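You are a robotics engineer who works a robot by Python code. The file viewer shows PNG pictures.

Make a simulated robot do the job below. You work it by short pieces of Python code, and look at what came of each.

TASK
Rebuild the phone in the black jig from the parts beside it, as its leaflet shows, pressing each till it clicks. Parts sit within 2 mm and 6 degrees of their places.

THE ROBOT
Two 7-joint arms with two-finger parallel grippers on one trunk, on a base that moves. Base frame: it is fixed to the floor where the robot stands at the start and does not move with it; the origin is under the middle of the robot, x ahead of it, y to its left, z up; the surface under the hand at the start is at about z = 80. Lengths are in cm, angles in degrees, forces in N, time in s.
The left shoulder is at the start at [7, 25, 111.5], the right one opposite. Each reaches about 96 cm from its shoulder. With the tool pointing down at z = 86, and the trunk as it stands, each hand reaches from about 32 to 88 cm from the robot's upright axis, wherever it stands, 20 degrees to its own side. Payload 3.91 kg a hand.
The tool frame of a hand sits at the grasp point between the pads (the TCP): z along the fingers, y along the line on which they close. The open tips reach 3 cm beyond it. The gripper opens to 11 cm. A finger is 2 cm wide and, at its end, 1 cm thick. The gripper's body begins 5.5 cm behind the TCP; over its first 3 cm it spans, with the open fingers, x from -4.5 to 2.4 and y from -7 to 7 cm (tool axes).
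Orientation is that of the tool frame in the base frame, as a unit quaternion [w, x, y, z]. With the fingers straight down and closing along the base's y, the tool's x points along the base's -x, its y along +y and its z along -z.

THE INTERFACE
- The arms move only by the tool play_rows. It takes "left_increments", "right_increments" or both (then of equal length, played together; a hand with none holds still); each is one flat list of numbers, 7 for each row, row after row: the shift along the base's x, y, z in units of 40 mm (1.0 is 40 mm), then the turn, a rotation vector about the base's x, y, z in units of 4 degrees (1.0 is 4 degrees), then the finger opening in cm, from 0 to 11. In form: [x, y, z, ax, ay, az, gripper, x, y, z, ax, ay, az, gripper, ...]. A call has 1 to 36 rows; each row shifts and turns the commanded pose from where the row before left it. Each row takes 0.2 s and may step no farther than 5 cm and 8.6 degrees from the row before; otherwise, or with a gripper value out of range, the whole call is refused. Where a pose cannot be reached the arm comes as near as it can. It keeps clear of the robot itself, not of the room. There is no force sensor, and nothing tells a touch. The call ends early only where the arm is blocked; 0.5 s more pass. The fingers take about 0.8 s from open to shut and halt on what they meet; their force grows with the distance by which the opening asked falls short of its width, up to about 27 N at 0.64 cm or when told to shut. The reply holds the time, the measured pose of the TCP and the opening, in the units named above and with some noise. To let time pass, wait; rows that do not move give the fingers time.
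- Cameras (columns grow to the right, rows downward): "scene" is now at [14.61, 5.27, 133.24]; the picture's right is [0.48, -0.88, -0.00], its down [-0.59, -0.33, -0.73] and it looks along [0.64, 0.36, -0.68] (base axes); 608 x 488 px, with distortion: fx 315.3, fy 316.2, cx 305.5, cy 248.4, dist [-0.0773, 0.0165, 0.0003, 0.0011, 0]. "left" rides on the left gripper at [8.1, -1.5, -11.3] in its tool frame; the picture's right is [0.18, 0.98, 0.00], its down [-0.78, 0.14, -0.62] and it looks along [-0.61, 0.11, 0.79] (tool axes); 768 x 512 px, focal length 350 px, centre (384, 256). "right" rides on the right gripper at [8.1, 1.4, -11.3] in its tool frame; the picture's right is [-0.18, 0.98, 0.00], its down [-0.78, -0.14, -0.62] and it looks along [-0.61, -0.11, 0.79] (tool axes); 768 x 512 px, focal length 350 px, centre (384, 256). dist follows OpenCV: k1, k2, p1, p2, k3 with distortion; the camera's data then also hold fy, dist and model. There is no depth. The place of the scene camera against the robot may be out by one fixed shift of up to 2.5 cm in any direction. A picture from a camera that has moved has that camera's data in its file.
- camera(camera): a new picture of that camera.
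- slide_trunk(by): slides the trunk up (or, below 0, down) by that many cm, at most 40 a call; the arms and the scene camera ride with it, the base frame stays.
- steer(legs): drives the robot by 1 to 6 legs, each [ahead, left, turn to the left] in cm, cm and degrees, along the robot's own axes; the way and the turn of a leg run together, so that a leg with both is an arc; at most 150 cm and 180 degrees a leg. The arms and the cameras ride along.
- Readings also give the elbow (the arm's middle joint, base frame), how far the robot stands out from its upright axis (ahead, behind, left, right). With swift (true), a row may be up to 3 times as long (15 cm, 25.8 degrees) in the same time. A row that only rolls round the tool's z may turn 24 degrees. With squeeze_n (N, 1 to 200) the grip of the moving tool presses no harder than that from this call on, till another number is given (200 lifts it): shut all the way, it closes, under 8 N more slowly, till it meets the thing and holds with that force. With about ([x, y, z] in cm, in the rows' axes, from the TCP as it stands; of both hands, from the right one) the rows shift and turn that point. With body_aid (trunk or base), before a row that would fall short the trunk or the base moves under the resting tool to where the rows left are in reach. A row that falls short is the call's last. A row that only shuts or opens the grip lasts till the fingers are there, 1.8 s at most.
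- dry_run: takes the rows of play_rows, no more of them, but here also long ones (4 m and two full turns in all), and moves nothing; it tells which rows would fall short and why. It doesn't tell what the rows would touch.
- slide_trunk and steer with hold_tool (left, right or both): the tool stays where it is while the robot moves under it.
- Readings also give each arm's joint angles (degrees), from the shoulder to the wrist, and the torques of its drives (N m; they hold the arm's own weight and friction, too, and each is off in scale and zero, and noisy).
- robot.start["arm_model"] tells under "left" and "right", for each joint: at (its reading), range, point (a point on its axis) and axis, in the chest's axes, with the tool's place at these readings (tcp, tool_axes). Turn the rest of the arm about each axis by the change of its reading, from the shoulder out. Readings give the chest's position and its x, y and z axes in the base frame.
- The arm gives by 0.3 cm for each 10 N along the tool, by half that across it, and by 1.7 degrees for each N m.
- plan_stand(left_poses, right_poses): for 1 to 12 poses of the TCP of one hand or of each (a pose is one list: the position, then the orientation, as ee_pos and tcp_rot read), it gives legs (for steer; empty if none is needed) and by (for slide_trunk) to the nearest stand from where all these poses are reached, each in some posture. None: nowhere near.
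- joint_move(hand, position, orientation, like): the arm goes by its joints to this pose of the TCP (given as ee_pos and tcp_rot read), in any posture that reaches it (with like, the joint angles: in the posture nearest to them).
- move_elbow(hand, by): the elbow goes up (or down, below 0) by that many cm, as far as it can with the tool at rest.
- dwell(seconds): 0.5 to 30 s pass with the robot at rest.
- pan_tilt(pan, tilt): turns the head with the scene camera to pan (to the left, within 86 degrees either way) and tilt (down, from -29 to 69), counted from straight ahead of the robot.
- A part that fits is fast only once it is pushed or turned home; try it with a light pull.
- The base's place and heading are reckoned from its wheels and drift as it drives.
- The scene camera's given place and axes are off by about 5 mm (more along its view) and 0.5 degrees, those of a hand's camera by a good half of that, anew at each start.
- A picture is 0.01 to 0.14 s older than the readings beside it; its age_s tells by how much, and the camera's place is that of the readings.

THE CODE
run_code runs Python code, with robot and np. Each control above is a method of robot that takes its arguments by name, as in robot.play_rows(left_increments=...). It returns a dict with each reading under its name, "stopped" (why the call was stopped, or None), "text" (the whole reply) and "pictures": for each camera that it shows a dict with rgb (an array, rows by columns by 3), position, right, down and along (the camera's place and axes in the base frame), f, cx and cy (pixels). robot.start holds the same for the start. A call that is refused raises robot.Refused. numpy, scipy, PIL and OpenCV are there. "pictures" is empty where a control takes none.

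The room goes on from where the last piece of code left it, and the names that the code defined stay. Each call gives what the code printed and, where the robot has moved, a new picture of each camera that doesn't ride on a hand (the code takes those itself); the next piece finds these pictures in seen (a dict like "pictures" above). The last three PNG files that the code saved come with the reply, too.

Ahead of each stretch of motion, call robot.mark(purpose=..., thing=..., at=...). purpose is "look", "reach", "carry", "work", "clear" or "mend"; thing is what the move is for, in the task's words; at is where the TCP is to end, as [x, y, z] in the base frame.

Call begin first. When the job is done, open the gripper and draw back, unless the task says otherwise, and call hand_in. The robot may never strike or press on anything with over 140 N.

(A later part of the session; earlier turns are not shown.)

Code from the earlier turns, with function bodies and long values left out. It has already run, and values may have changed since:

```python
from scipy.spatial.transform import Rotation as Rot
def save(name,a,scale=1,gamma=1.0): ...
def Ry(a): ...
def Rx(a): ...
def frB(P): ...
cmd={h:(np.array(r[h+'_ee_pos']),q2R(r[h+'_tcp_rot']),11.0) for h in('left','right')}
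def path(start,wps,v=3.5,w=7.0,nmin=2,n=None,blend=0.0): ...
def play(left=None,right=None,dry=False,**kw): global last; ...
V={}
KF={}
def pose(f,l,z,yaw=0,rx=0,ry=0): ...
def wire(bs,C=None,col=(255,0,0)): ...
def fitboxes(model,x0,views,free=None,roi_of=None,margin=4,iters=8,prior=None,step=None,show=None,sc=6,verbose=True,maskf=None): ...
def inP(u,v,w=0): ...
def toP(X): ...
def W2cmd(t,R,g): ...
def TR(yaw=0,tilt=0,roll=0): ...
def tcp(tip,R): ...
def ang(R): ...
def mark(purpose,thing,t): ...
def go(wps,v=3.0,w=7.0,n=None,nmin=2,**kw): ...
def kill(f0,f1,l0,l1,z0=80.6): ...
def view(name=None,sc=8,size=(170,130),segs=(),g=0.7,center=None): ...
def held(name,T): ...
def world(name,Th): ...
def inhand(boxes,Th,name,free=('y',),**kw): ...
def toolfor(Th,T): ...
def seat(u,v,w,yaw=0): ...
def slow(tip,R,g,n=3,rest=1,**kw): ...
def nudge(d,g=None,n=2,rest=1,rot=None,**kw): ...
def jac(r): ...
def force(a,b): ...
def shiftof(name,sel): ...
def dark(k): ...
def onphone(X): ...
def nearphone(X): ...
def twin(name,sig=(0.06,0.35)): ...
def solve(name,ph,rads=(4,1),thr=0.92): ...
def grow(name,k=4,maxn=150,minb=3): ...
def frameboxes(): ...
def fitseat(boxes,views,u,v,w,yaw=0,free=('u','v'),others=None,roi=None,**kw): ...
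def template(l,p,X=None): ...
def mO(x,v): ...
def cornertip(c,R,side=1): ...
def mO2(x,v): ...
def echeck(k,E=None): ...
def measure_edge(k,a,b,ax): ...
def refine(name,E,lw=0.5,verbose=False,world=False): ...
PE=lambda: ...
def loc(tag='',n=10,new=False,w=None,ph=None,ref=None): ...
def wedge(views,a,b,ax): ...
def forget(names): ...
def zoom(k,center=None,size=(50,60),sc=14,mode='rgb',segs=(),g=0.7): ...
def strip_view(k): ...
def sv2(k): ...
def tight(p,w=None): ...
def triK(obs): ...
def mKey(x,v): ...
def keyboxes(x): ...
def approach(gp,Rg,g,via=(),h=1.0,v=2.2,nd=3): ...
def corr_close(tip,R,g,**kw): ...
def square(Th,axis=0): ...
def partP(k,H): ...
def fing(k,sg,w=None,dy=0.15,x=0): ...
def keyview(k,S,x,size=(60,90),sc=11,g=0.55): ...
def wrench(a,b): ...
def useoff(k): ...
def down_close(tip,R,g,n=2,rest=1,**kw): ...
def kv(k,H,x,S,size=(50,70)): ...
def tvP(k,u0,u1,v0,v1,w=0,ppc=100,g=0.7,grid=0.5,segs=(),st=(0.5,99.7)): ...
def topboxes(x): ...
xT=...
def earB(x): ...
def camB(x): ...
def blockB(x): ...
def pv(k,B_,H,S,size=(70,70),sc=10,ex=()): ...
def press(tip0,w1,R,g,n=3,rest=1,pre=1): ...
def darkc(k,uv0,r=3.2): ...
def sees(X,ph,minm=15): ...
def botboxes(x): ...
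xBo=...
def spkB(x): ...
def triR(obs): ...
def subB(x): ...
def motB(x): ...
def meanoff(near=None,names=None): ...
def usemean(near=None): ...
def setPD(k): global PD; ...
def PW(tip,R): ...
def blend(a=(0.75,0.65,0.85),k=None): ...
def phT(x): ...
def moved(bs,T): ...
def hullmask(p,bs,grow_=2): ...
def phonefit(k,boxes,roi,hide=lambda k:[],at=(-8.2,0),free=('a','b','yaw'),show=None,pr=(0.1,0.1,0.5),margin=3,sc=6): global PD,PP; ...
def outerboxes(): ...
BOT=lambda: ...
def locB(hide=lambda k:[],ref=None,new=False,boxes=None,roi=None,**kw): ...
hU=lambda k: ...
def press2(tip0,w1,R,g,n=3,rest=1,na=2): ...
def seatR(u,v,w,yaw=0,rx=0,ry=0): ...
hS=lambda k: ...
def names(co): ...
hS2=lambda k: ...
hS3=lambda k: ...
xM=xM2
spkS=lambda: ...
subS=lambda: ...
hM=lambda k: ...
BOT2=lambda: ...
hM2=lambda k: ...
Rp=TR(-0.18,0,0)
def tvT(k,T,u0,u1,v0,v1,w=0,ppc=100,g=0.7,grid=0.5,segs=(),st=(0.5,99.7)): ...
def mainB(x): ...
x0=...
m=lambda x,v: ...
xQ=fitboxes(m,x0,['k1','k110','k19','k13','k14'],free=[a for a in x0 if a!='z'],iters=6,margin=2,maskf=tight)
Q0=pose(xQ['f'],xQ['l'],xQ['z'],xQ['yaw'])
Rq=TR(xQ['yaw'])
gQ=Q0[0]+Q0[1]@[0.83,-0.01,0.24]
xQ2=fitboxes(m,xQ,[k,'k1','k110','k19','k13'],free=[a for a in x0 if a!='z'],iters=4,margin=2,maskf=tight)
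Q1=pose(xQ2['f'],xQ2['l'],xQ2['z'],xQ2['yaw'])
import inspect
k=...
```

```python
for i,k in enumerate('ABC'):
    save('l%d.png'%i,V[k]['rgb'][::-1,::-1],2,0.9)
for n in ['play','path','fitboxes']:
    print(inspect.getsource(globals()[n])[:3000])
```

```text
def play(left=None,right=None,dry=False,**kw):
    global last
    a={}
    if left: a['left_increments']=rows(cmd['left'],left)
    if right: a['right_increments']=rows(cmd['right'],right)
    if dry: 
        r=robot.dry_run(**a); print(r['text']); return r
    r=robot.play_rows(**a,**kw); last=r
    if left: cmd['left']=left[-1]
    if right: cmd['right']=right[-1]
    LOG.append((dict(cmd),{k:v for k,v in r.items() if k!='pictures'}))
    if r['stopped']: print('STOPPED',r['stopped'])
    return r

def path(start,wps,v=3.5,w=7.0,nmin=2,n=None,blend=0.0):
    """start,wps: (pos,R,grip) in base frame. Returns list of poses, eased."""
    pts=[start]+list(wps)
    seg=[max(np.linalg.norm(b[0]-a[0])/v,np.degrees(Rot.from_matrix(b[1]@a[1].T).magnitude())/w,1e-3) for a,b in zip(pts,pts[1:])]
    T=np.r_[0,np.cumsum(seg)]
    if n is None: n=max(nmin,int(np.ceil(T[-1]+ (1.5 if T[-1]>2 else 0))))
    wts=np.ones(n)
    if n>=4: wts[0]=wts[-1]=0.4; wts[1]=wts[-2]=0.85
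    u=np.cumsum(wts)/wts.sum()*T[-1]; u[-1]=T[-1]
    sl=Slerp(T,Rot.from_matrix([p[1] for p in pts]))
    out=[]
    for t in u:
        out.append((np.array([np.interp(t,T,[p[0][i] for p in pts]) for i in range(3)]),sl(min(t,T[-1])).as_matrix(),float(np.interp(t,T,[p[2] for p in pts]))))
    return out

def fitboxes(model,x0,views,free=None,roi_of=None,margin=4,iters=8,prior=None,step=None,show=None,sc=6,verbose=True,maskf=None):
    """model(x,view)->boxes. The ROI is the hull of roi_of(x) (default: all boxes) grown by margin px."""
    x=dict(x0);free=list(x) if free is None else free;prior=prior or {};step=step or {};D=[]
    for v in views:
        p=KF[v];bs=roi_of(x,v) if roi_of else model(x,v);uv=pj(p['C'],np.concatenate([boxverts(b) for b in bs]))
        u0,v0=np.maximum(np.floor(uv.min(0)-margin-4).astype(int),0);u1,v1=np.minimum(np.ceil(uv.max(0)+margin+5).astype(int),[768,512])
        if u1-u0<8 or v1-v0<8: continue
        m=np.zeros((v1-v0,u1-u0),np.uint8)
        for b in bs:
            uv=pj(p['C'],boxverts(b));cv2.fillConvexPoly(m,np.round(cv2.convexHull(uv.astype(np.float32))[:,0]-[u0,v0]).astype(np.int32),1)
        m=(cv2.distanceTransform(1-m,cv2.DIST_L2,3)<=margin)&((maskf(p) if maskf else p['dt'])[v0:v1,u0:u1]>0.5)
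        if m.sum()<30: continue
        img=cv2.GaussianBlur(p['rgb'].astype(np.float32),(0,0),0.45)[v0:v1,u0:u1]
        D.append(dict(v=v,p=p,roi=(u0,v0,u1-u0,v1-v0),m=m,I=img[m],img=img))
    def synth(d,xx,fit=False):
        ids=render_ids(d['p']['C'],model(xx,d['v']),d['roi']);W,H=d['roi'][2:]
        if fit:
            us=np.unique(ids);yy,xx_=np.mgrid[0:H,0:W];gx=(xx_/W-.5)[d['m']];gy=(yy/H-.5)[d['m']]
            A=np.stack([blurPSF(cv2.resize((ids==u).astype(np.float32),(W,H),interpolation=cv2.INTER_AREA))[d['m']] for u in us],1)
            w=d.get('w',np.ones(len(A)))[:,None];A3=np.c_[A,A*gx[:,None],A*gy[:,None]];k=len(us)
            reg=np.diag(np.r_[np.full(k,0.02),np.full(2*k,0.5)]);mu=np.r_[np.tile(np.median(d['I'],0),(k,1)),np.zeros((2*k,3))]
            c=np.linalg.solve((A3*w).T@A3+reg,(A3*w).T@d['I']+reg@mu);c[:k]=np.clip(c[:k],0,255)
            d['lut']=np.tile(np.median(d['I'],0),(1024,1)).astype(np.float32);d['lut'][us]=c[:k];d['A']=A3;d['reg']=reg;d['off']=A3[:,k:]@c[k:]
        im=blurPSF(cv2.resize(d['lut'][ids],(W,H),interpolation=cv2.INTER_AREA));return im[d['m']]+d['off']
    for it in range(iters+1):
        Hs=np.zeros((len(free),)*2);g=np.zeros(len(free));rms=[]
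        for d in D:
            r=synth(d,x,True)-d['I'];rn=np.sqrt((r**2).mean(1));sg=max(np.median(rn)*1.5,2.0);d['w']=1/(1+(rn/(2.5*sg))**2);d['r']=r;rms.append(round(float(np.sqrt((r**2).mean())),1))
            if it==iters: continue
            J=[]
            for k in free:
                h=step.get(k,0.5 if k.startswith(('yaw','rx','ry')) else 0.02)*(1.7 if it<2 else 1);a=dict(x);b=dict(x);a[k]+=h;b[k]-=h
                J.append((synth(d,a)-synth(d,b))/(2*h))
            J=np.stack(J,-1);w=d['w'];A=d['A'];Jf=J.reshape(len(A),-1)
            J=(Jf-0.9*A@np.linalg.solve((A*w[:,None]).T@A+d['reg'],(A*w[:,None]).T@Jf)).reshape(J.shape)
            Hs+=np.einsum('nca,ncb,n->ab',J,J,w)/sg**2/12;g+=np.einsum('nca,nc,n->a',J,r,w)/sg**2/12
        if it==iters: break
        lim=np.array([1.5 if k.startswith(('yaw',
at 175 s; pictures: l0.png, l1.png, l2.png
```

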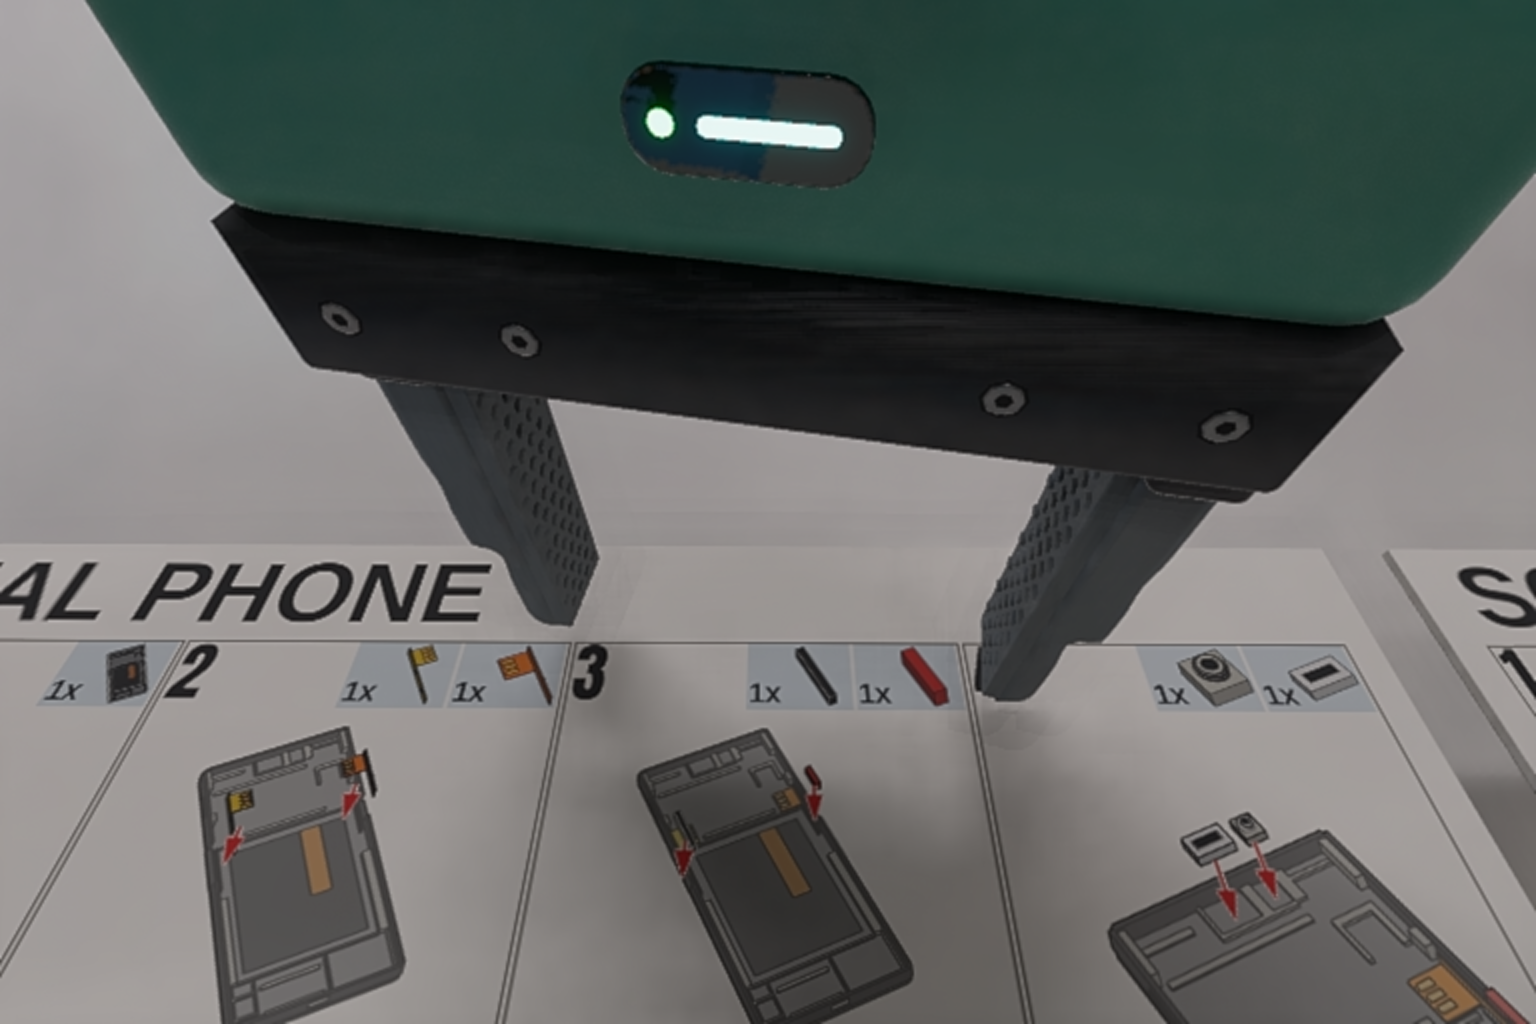

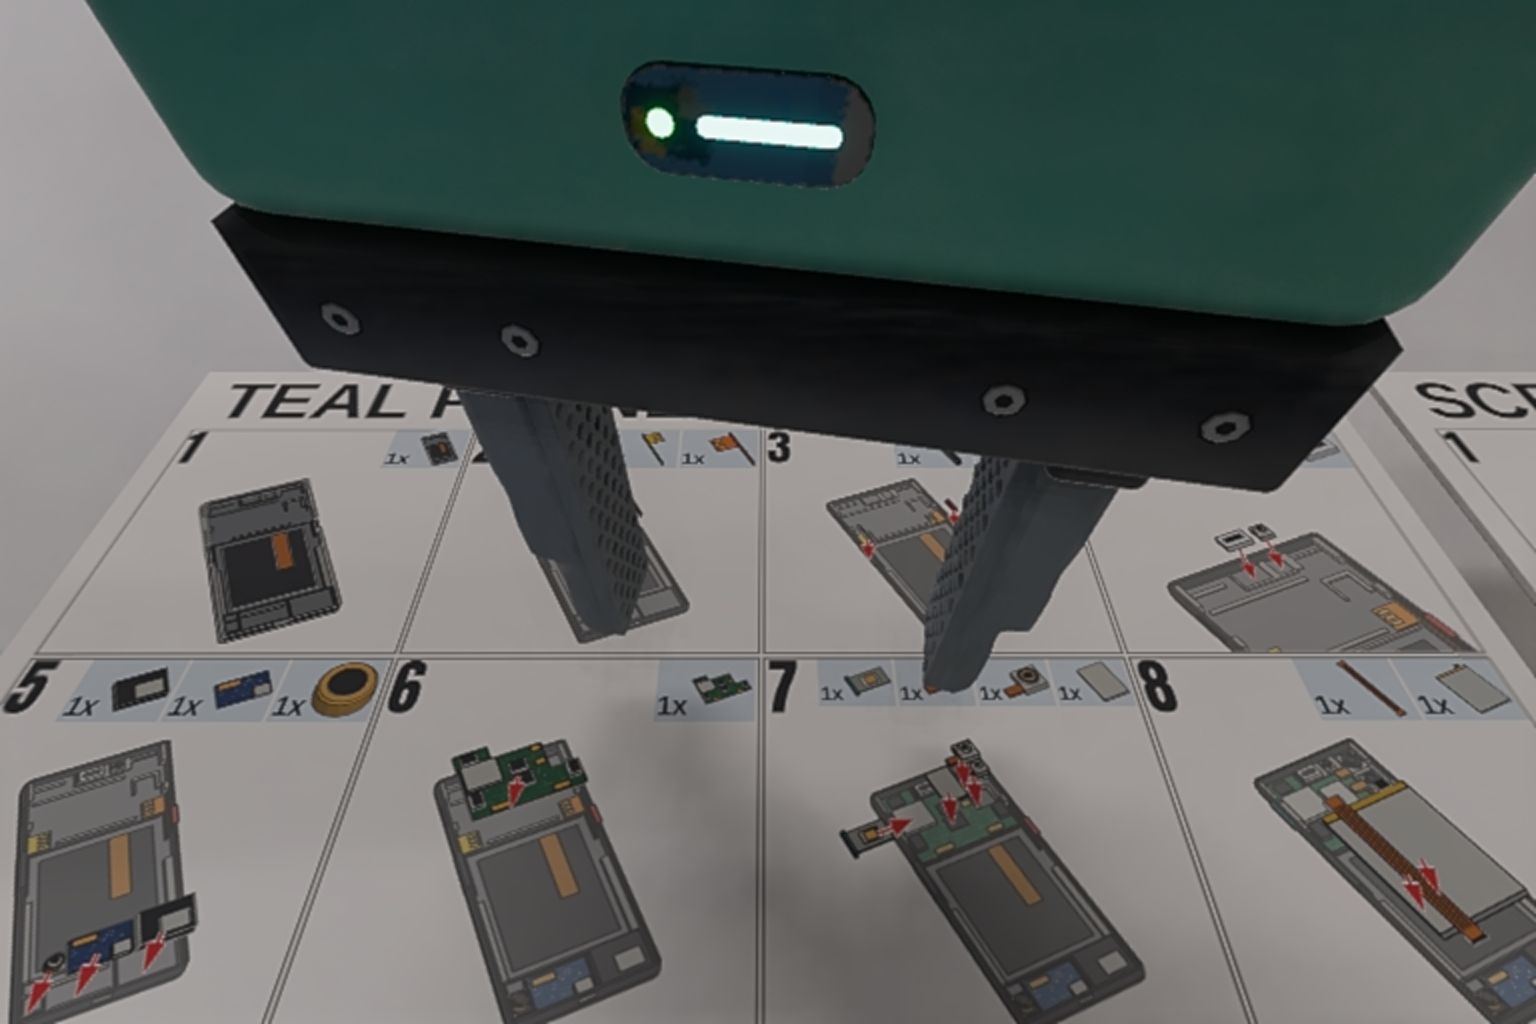

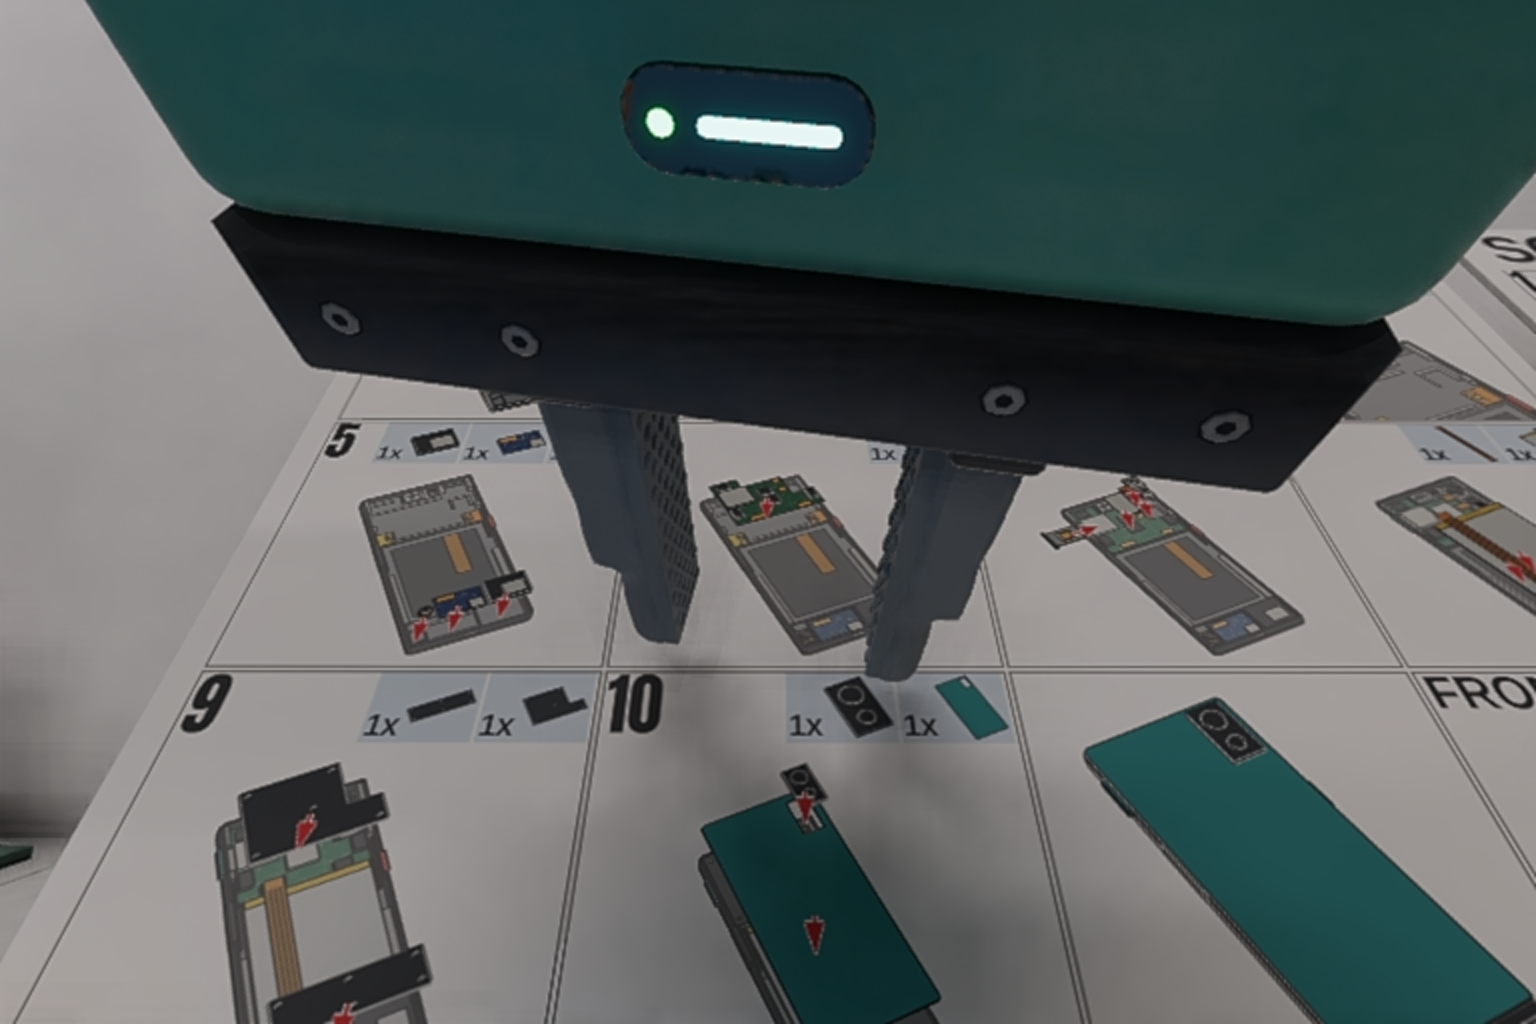

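```python
gQ=Q1[0]+Q1[1]@[0.83,-0.025,0.21]
mark('reach','main board',tcp(gQ,Rq))
blend();slow(gQ,Rq,7.0,n=3,rest=1)
k=loc(ph=False)
p=KF[k];print('tip in board',(Q1[1].T@(p['tip']-Q1[0])).round(3))
x2=fitboxes(lambda x,v:mainB(xQ2)(pose(x['f'],x['l'],x['z'],x['yaw'])),dict(f=Q1[0][0],l=Q1[0][1],z=Q1[0][2],yaw=4.26),[k],free=['f','l','z','yaw'],maskf=tight,show='a.png',sc=5,iters=6)
Q2=pose(x2['f'],x2['l'],x2['z'],x2['yaw']);print('tip in board',(Q2[1].T@(p['tip']-Q2[0])).round(3))
```

```text
k122 t 176.3 n 12 chi 1.26 tip [61.02  10.261 81.424] ypr [ 4.29 -0.44 -0.33] true-cmd [ 0.171 -0.643  0.326] vs prior [ 0.19 -0.13  0.09] w 6.96 F 
tip in board [ 0.862 -0.006  0.334]
rms {'k122': 9.8} f=60.152(0.004) l=10.330(0.002) z=81.114(0.006) yaw=4.413(0.036)
tip in board [ 0.86  -0.135  0.31 ]
at 176 s; pictures: scene, a.png
```

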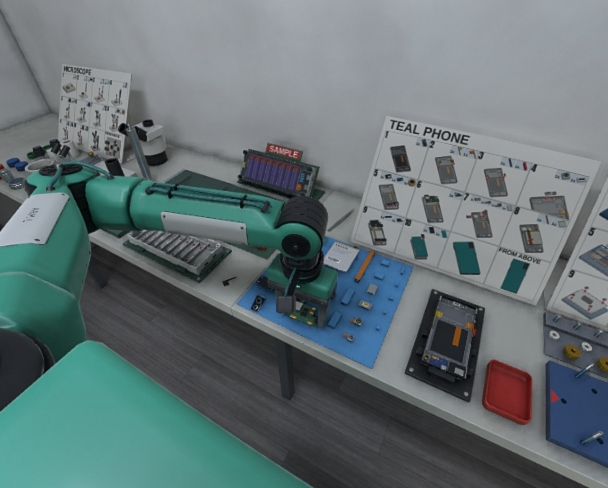

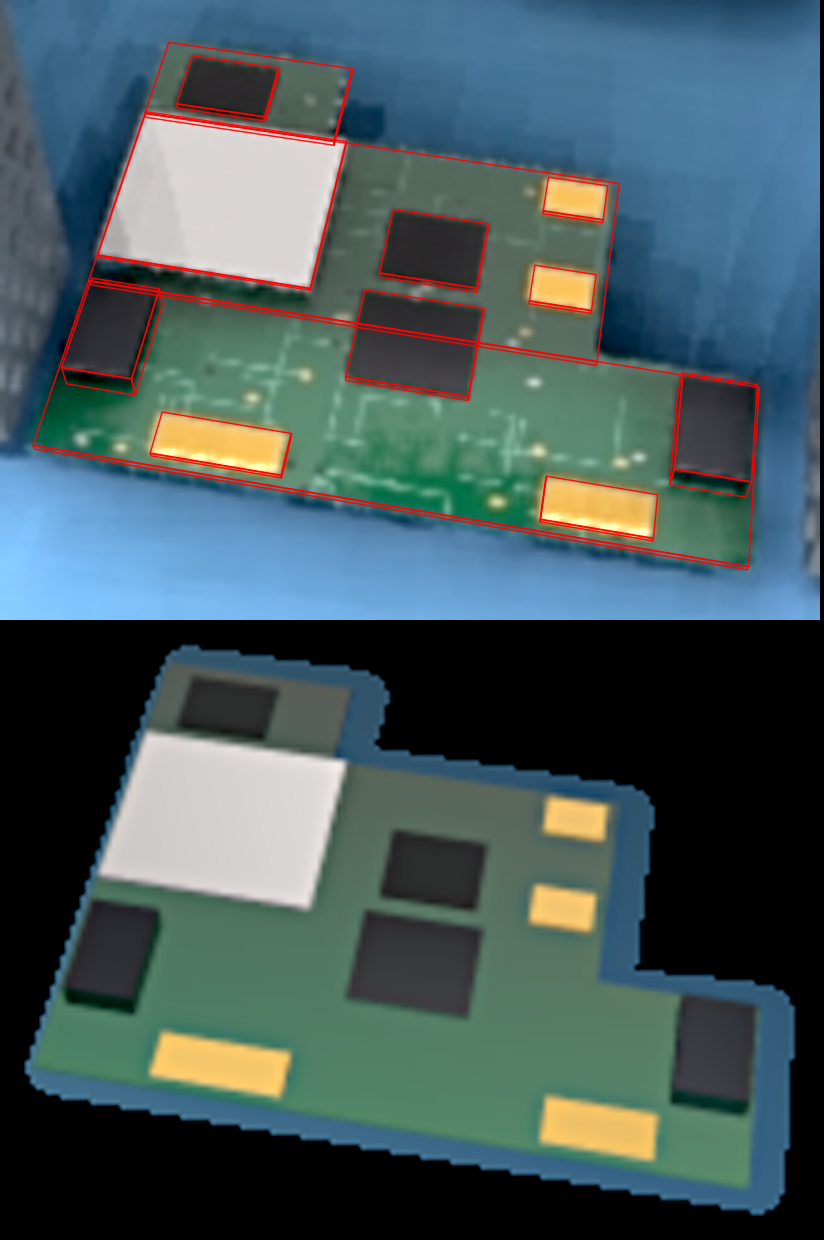

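```python
for kk in ['k121','k122']:
    p=KF[kk]
    x3=fitboxes(lambda x,v:mainB(xQ2)(pose(x['f'],x['l'],x['z'],x['yaw'],x['rx'],x['ry'])),dict(x2,rx=0,ry=0) if kk=='k122' else dict(f=Q1[0][0],l=Q1[0][1],z=Q1[0][2],yaw=4.26,rx=0,ry=0),[kk],maskf=tight,iters=10)
    Q3=pose(*[x3[a] for a in('f','l','z','yaw','rx','ry')]);print(kk,'tip in board',(Q3[1].T@(p['tip']-Q3[0])).round(3),ang(Q3[1].T@p['R']).round(2), p['prior'][0]+p['prior'][1]@[0,0,3.])
save('a.png',KF['k122']['rgb'][::-1,::-1][200:400,250:520],5,0.8)
```

```text
rms {'k121': 9.6} f=60.174(0.005) l=10.207(0.003) z=81.073(0.009) yaw=4.128(0.058) rx=-0.259(0.106) ry=-0.152(0.086)
k121 tip in board [ 0.707 -0.275  0.779] [-0.11  0.08  0.29] [60.80152883 10.2082592  81.89766434]
rms {'k122': 9.7} f=60.145(0.004) l=10.354(0.003) z=81.119(0.008) yaw=4.149(0.056) rx=-0.396(0.104) ry=-0.080(0.088)
k122 tip in board [ 0.866 -0.158  0.303] [ 0.14 -0.52  0.07] [60.84761871 10.4017331  81.32880904]
at 176 s; pictures: a.png
```

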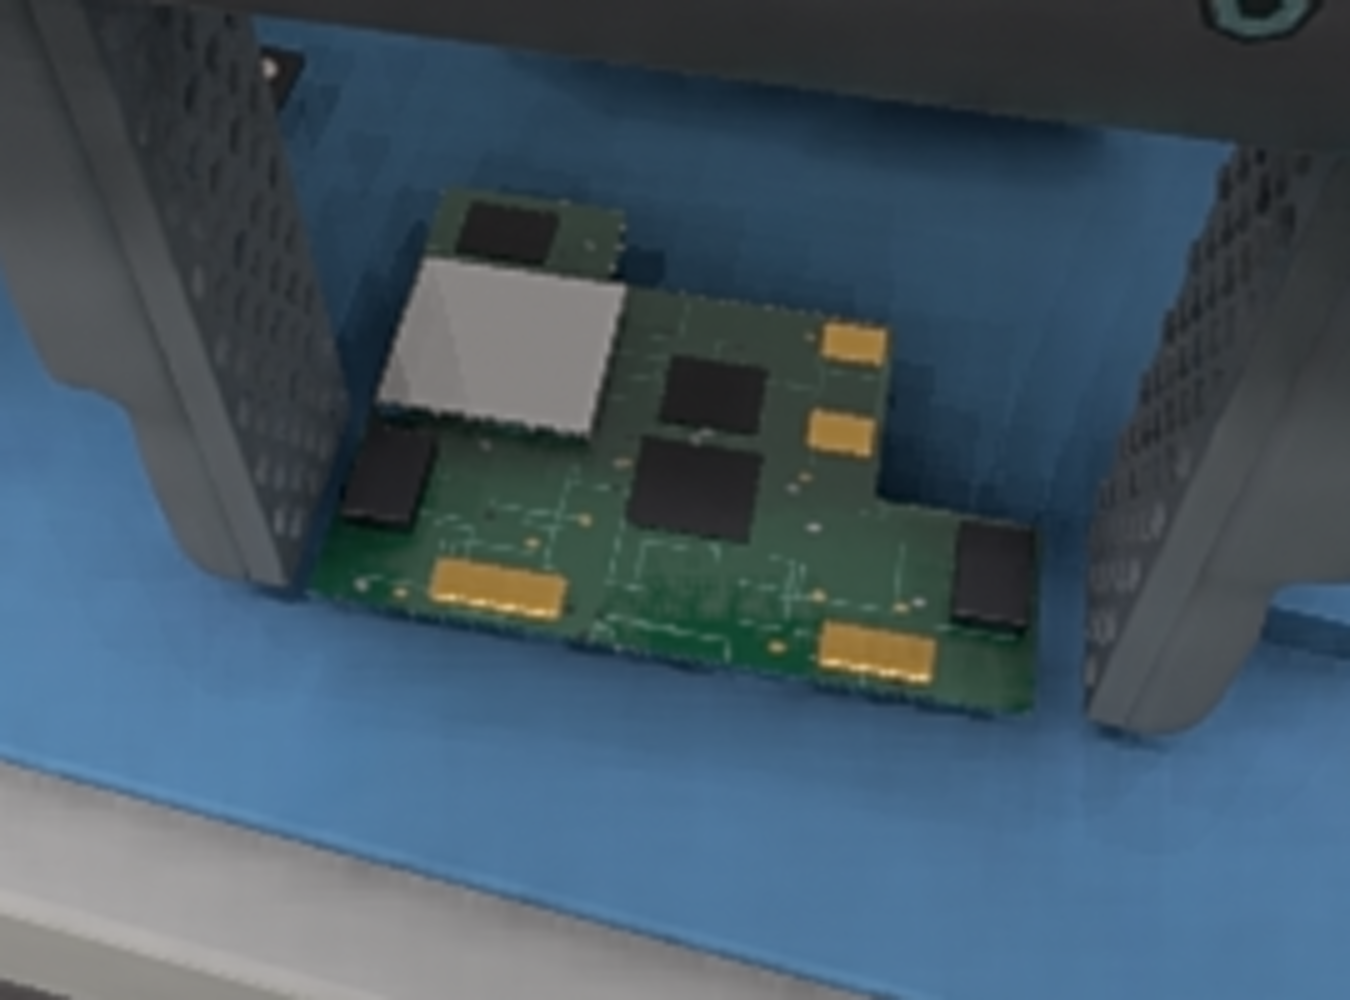

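```python
c=cmd['left'];p_=c[0]+frB(Q3[1]@np.array([-0.03,0.13,-0.115]))
ps=path(c,[(p_,c[1],6.8)],n=2)
play(ps+[ps[-1]]+[(p_,c[1],5.6)],squeeze_n=15)
k=loc(ph=False);p=KF[k]
x4=fitboxes(lambda x,v:mainB(xQ2)(pose(x['f'],x['l'],x['z'],x['yaw'],x['rx'],x['ry'])),x3,[k],maskf=tight,iters=12,show='b.png',sc=4)
Q4=pose(*[x4[a] for a in('f','l','z','yaw','rx','ry')]);print('tip in board',(Q4[1].T@(p['tip']-Q4[0])).round(3),ang(Q4[1].T@p['R']).round(2))
save('a.png',p['rgb'][::-1,::-1][200:400,250:520],5,0.8)
```

```text
k123 t 178.0 n 56 chi 1.01 tip [61.158 10.262 81.183] ypr [ 4.26 -0.4   0.21] true-cmd [ 0.348 -0.797  0.201] vs prior [ 0.07 -0.23 -0.06] w 6.33 F 
rms {'k123': 10.0} f=60.154(0.005) l=10.208(0.003) z=81.100(0.009) yaw=4.060(0.058) rx=-0.162(0.109) ry=-0.249(0.088)
tip in board [ 1.005 -0.017  0.078] [ 0.2  -0.65  0.37]
at 178 s; pictures: scene, b.png, a.png
```

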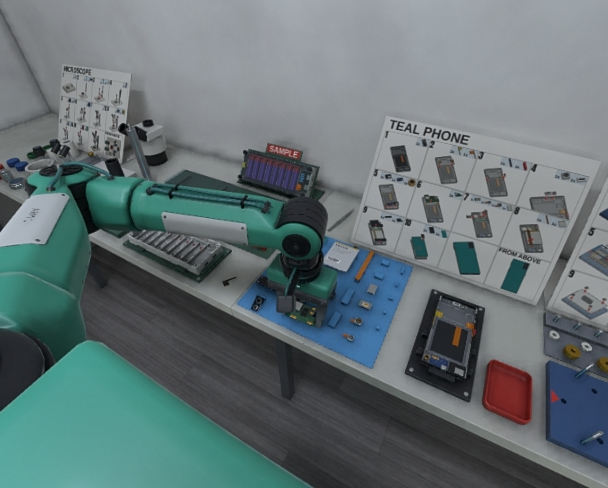

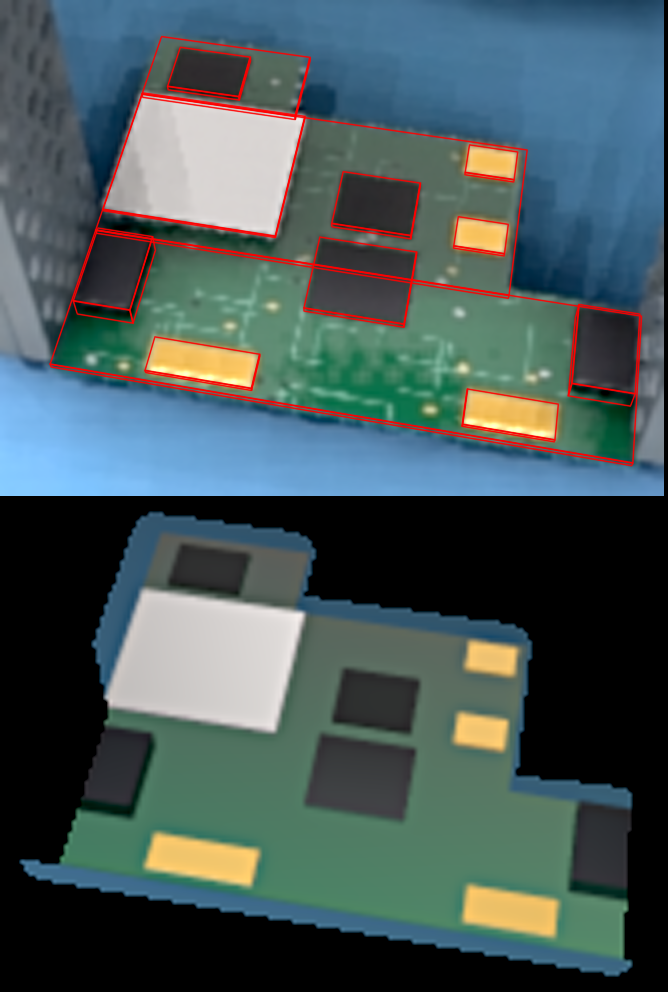

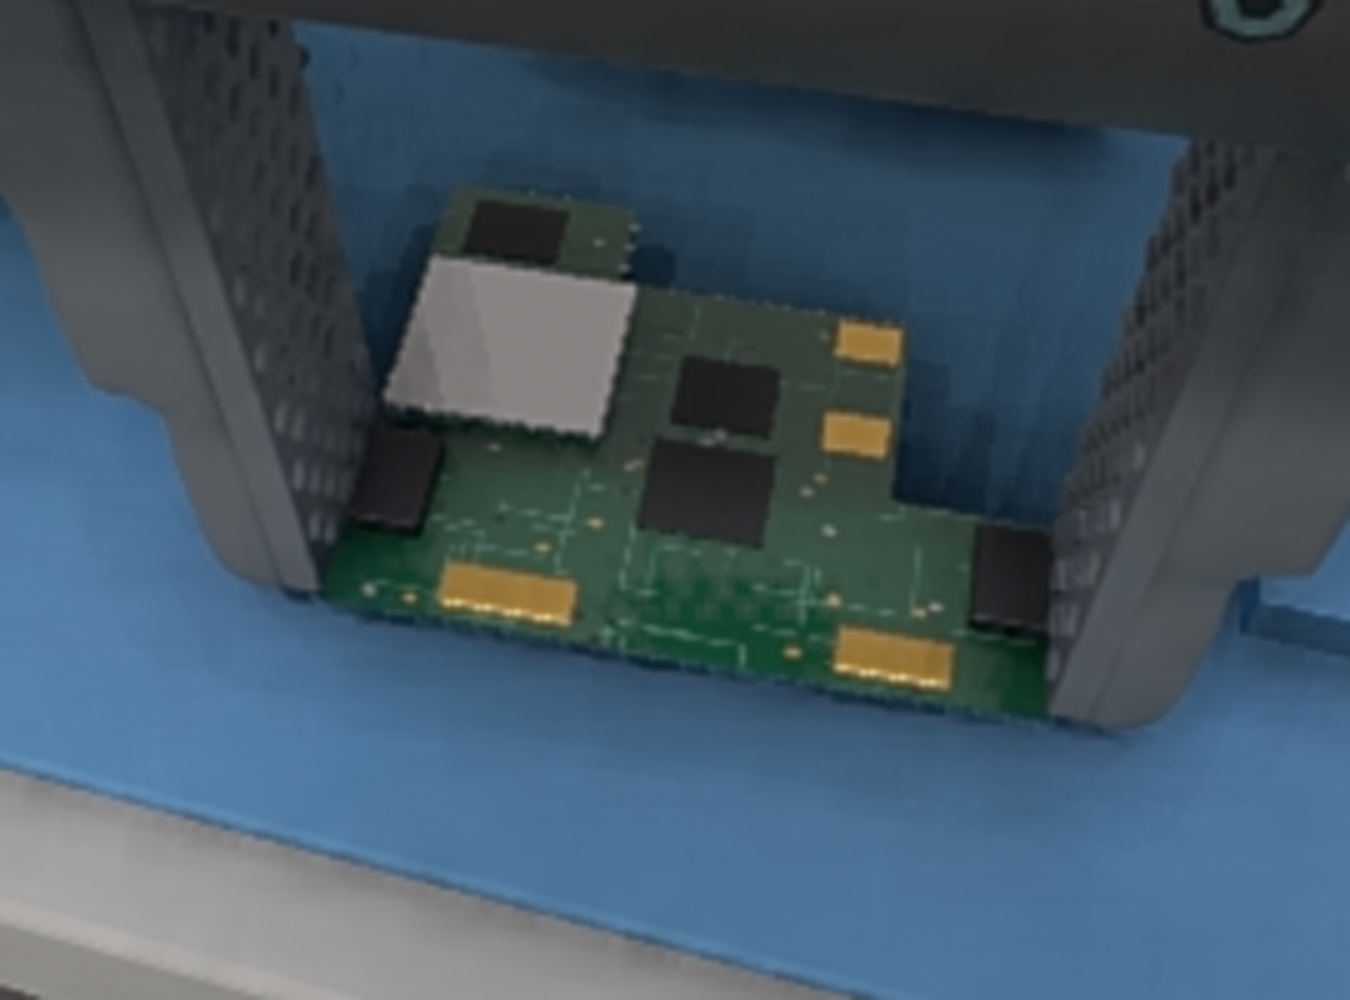

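```python
HQ=held('k123',Q4);print(HQ[0].round(3))
kill(59.8,65.6,6.5,14,80.6)
SQ=seat(1.40,0.0,0.10)
tq,RQ=toolfor(HQ,seat(1.40,0.0,1.15));print(toP(tq),ang(RQ))
t0=KF['k123']['tip'];R0=KF['k123']['R']
P0=W2cmd(tcp(t0+[0,0,1.0],R0),R0,5.6)
usemean(tq);tw,Rw=PW(tq,RQ)
mark('carry','main board',tcp(tw,Rw))
P1=W2cmd(tcp(t0+[1.0,-2.0,2.6],R0),R0,5.6);P2=W2cmd(tcp(tw+[-1.0,2.0,1.2],Rw),Rw,5.6);P3=W2cmd(tcp(tw,Rw),Rw,5.6)
ps=path(cmd['left'],[P0],n=2)+path(P0,[P1,P2,P3],v=3.0)
play(ps+[ps[-1]])
k=loc(ph=True)
HQ2=inhand(mainB(xQ2),HQ,k,free=('x','y','z','yaw','rx','ry'),maskf=tight,show='b.png',sc=4,iters=10)
print(partP(k,HQ),partP(k,HQ2))
save('a.png',KF[k]['rgb'][::-1,::-1][190:420,230:540],4,0.8)
```

```text
[1.004 0.02  3.09 ]
[ 2.40538814 -0.01665227  1.22833304] [ 0.02448757 -0.65229753  0.37360132]
k124 t 181.9 n 563 chi 1.14 tip [ 73.987 -15.964  83.307] ypr [ 0.3  -0.56  0.24] true-cmd [ 0.295 -0.546  0.334] vs prior [ 0.03  0.03 -0.09] w 6.32 F 
   phone: n 236 60 chi 0.91 tip in P [ 2.506 -0.143  1.402] ypr [ 0.05 -0.41  0.22] | frame shift [-0.023  0.005 -0.007] rot [0.03 0.14 0.24] rise at tip -0.013
rms {'k124p': 10.5} x=-0.004(0.005) y=-0.002(0.003) z=0.010(0.009) yaw=-0.088(0.058) rx=-0.104(0.107) ry=-0.171(0.089)
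(array([ 1.501, -0.127,  1.32 ]), array([ 0.03, -0.24, -0.16])) (array([ 1.505, -0.129,  1.31 ]), array([ 0.12, -0.41, -0.05]))
at 182 s; pictures: scene, b.png, a.png
```

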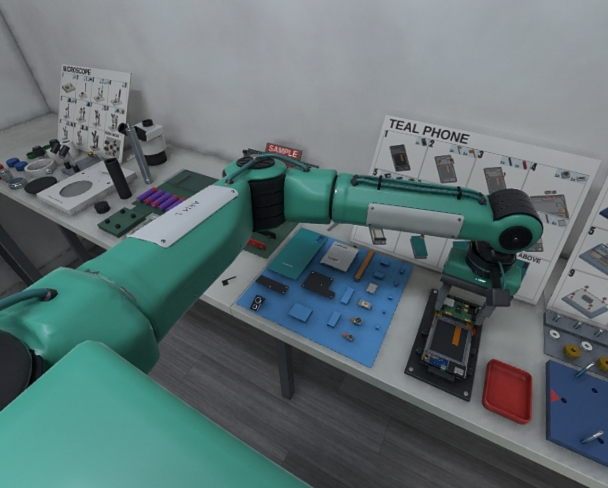

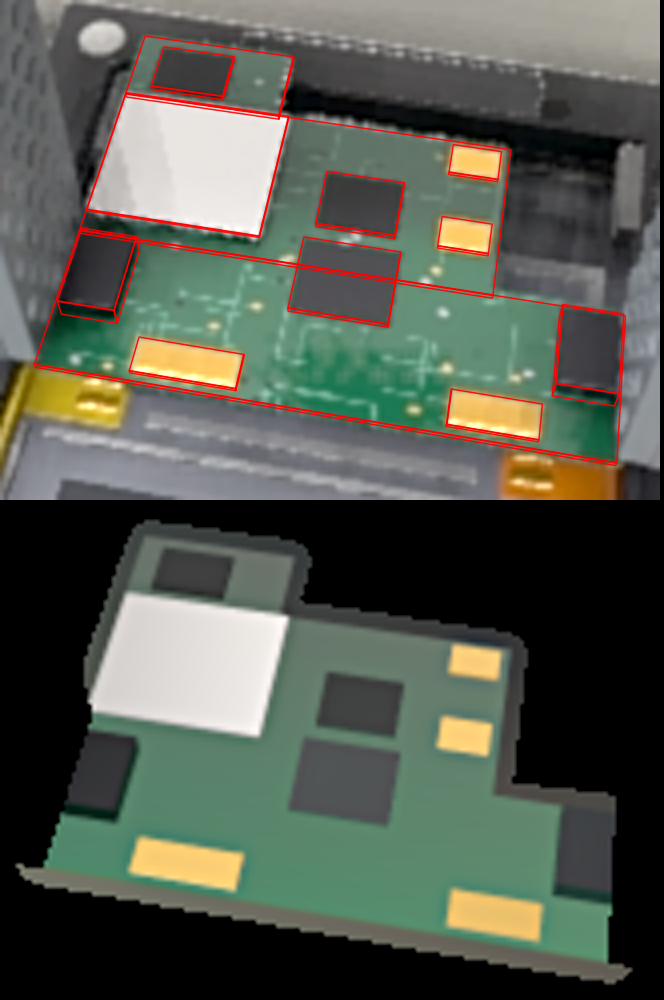

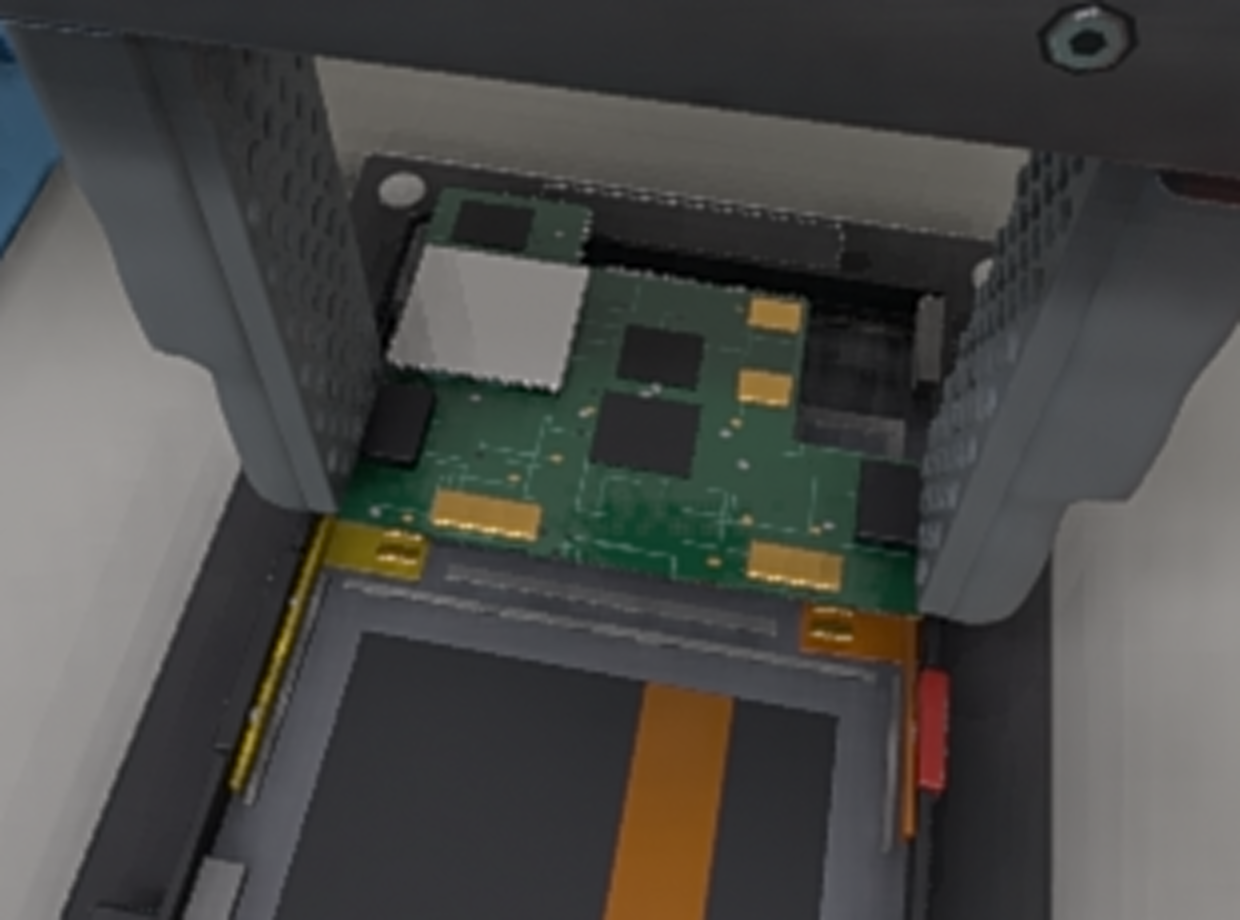

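```python
HQ3=((HQ[0]+HQ2[0])/2,Rot.from_matrix([HQ[1],HQ2[1]]).mean().as_matrix())
tq,RQ=toolfor(HQ3,seat(1.40,0.015,0.60));print(toP(tq),ang(RQ))
blend();slow(tq,RQ,5.6,n=3,rest=1)
k=loc(ph=True,ref='k124')
HQ4=inhand(mainB(xQ2),HQ3,k,free=('x','y','z','yaw','rx','ry'),maskf=tight,iters=8)
print(partP(k,HQ3),partP(k,HQ4),fing(k,1),fing(k,-1))
save('a.png',KF[k]['rgb'][::-1,::-1][190:420,230:540],4,0.8)
T_=world(k,HQ3)
save('b.png',zoom(k,center=inP(3.5,0,0.4),size=(230,130),sc=7,segs=wire(mainB(xQ2)(SQ)[:3],KF[k]['C'],(0,255,0))+wire(topboxes(xT),KF[k]['C'],(255,255,0))))
```

```text
[ 2.40369670e+00 -1.36316222e-03  6.81899428e-01] [-0.01915588 -0.7380166   0.32088739]
k125 t 182.8 n 517 chi 1.11 tip [ 73.93  -15.81   82.597] ypr [ 0.31 -0.91  0.74] true-cmd [ 0.32  -0.515  0.32 ] vs prior [ 0.07 -0.02 -0.06] w 6.32 F [-0.3  0.1  0.1]
   phone: n 223 62 chi 0.96 tip in P [2.45  0.013 0.69 ] ypr [ 0.07 -0.77  0.67] | frame shift [-0.021  0.002 -0.005] rot [0.06 0.13 0.24] rise at tip -0.011
rms {'k125p': 10.8} x=0.000(0.005) y=-0.001(0.003) z=0.001(0.009) yaw=0.001(0.063) rx=-0.058(0.116) ry=0.020(0.092)
(array([1.447, 0.029, 0.608]), array([0.09, 0.04, 0.35])) (array([1.446, 0.028, 0.608]), array([0.09, 0.06, 0.41])) [2.436 3.323 0.729] [ 2.464 -3.296  0.651]
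at 183 s; pictures: scene, a.png, b.png
```

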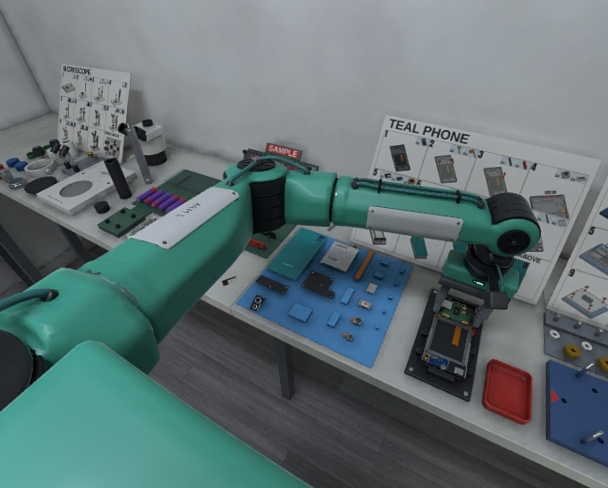

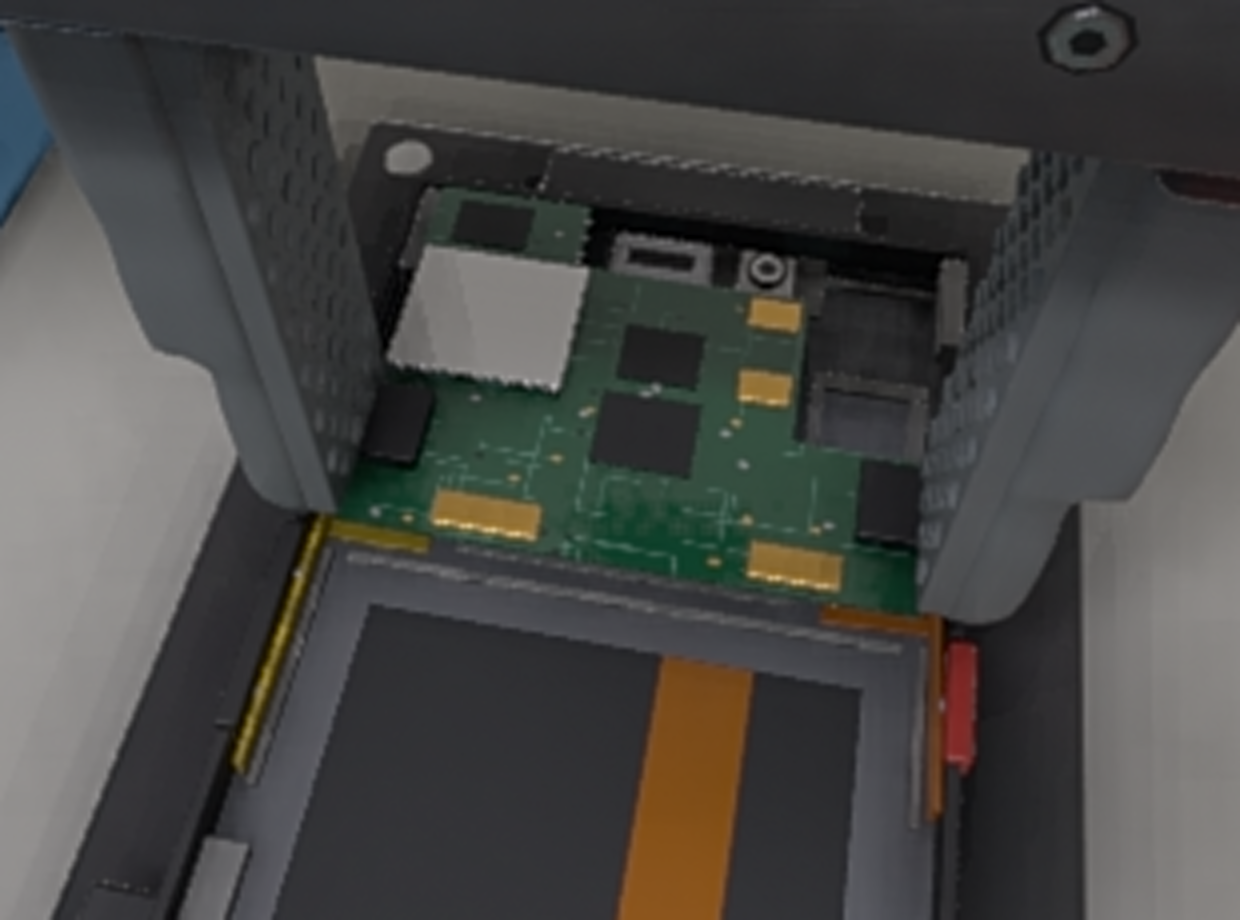

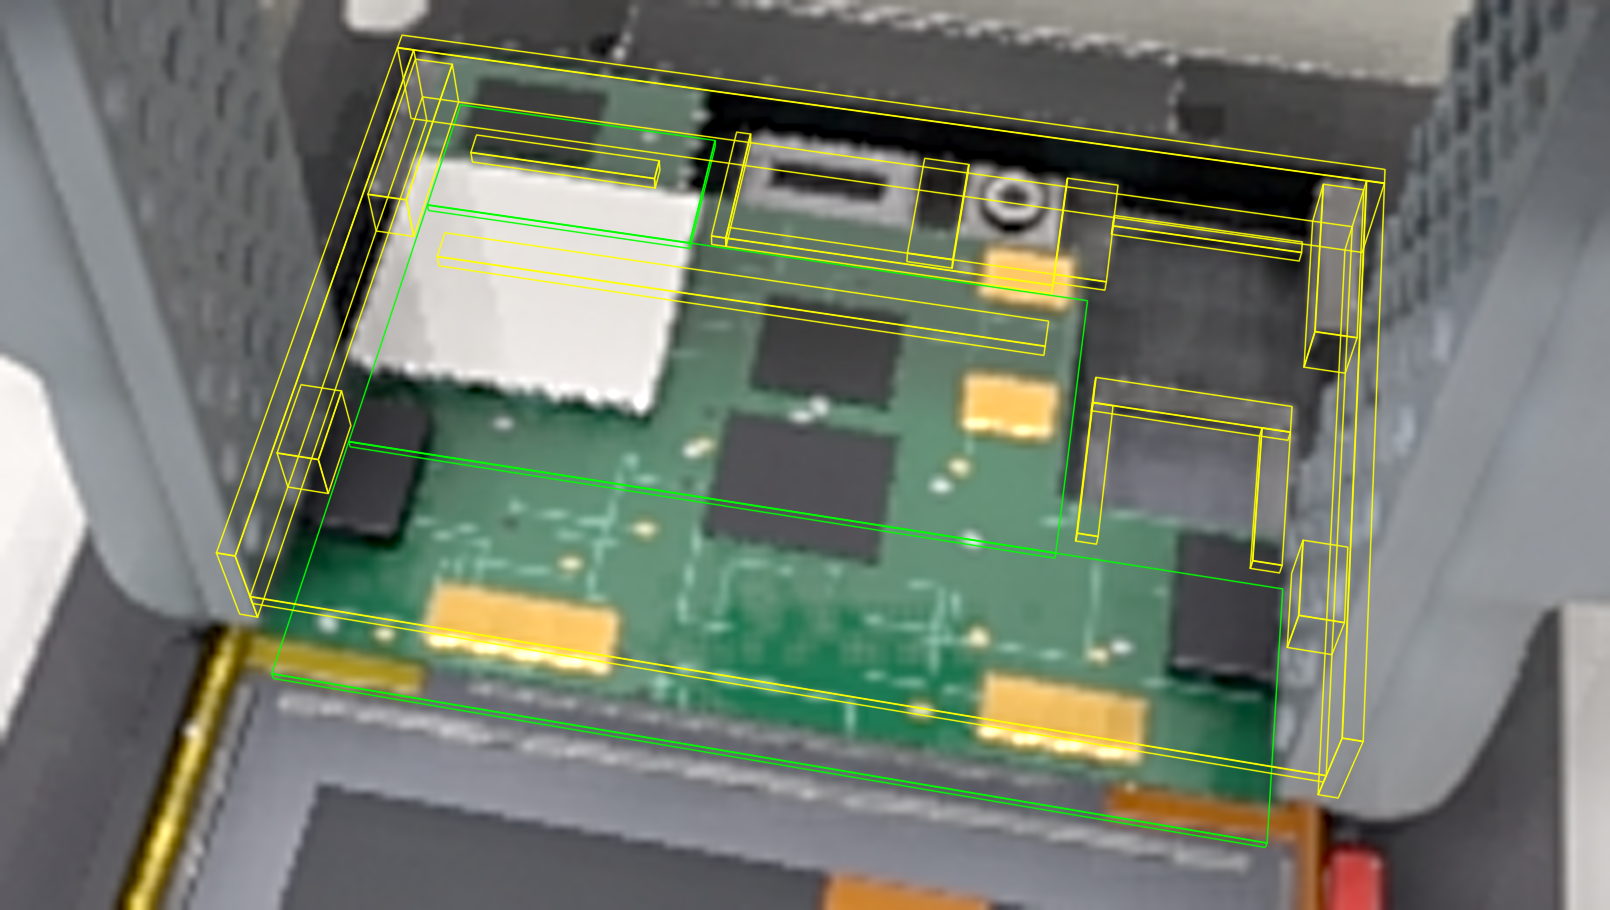

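```python
nudge([-0.04,-0.015,-0.085],n=2,rest=1,rot=Rx(-0.3))
k=loc(ph=True,ref='k124');print(partP(k,HQ3),fing(k,1,dy=0.5),fing(k,-1,dy=0.5))
```

```text
k126 t 183.5 n 512 chi 1.16 tip [ 73.83  -15.828  82.484] ypr [ 0.34 -0.54  0.14] true-cmd [ 0.24  -0.503  0.293] vs prior [ 0.02  0.15 -0.01] w 6.32 F [ 1.2 -0.9  1.7]
   phone: n 220 62 chi 0.99 tip in P [2.363e+00 1.000e-03 5.810e-01] ypr [ 0.18 -0.4   0.02] | frame shift [-0.035  0.    -0.008] rot [0.12 0.15 0.16] rise at tip -0.014
(array([1.36 , 0.013, 0.493]), array([ 0.21, -0.34, -0.3 ])) [2.34  3.661 0.582] [ 2.387 -3.659  0.579]
at 184 s; pictures: scene
```

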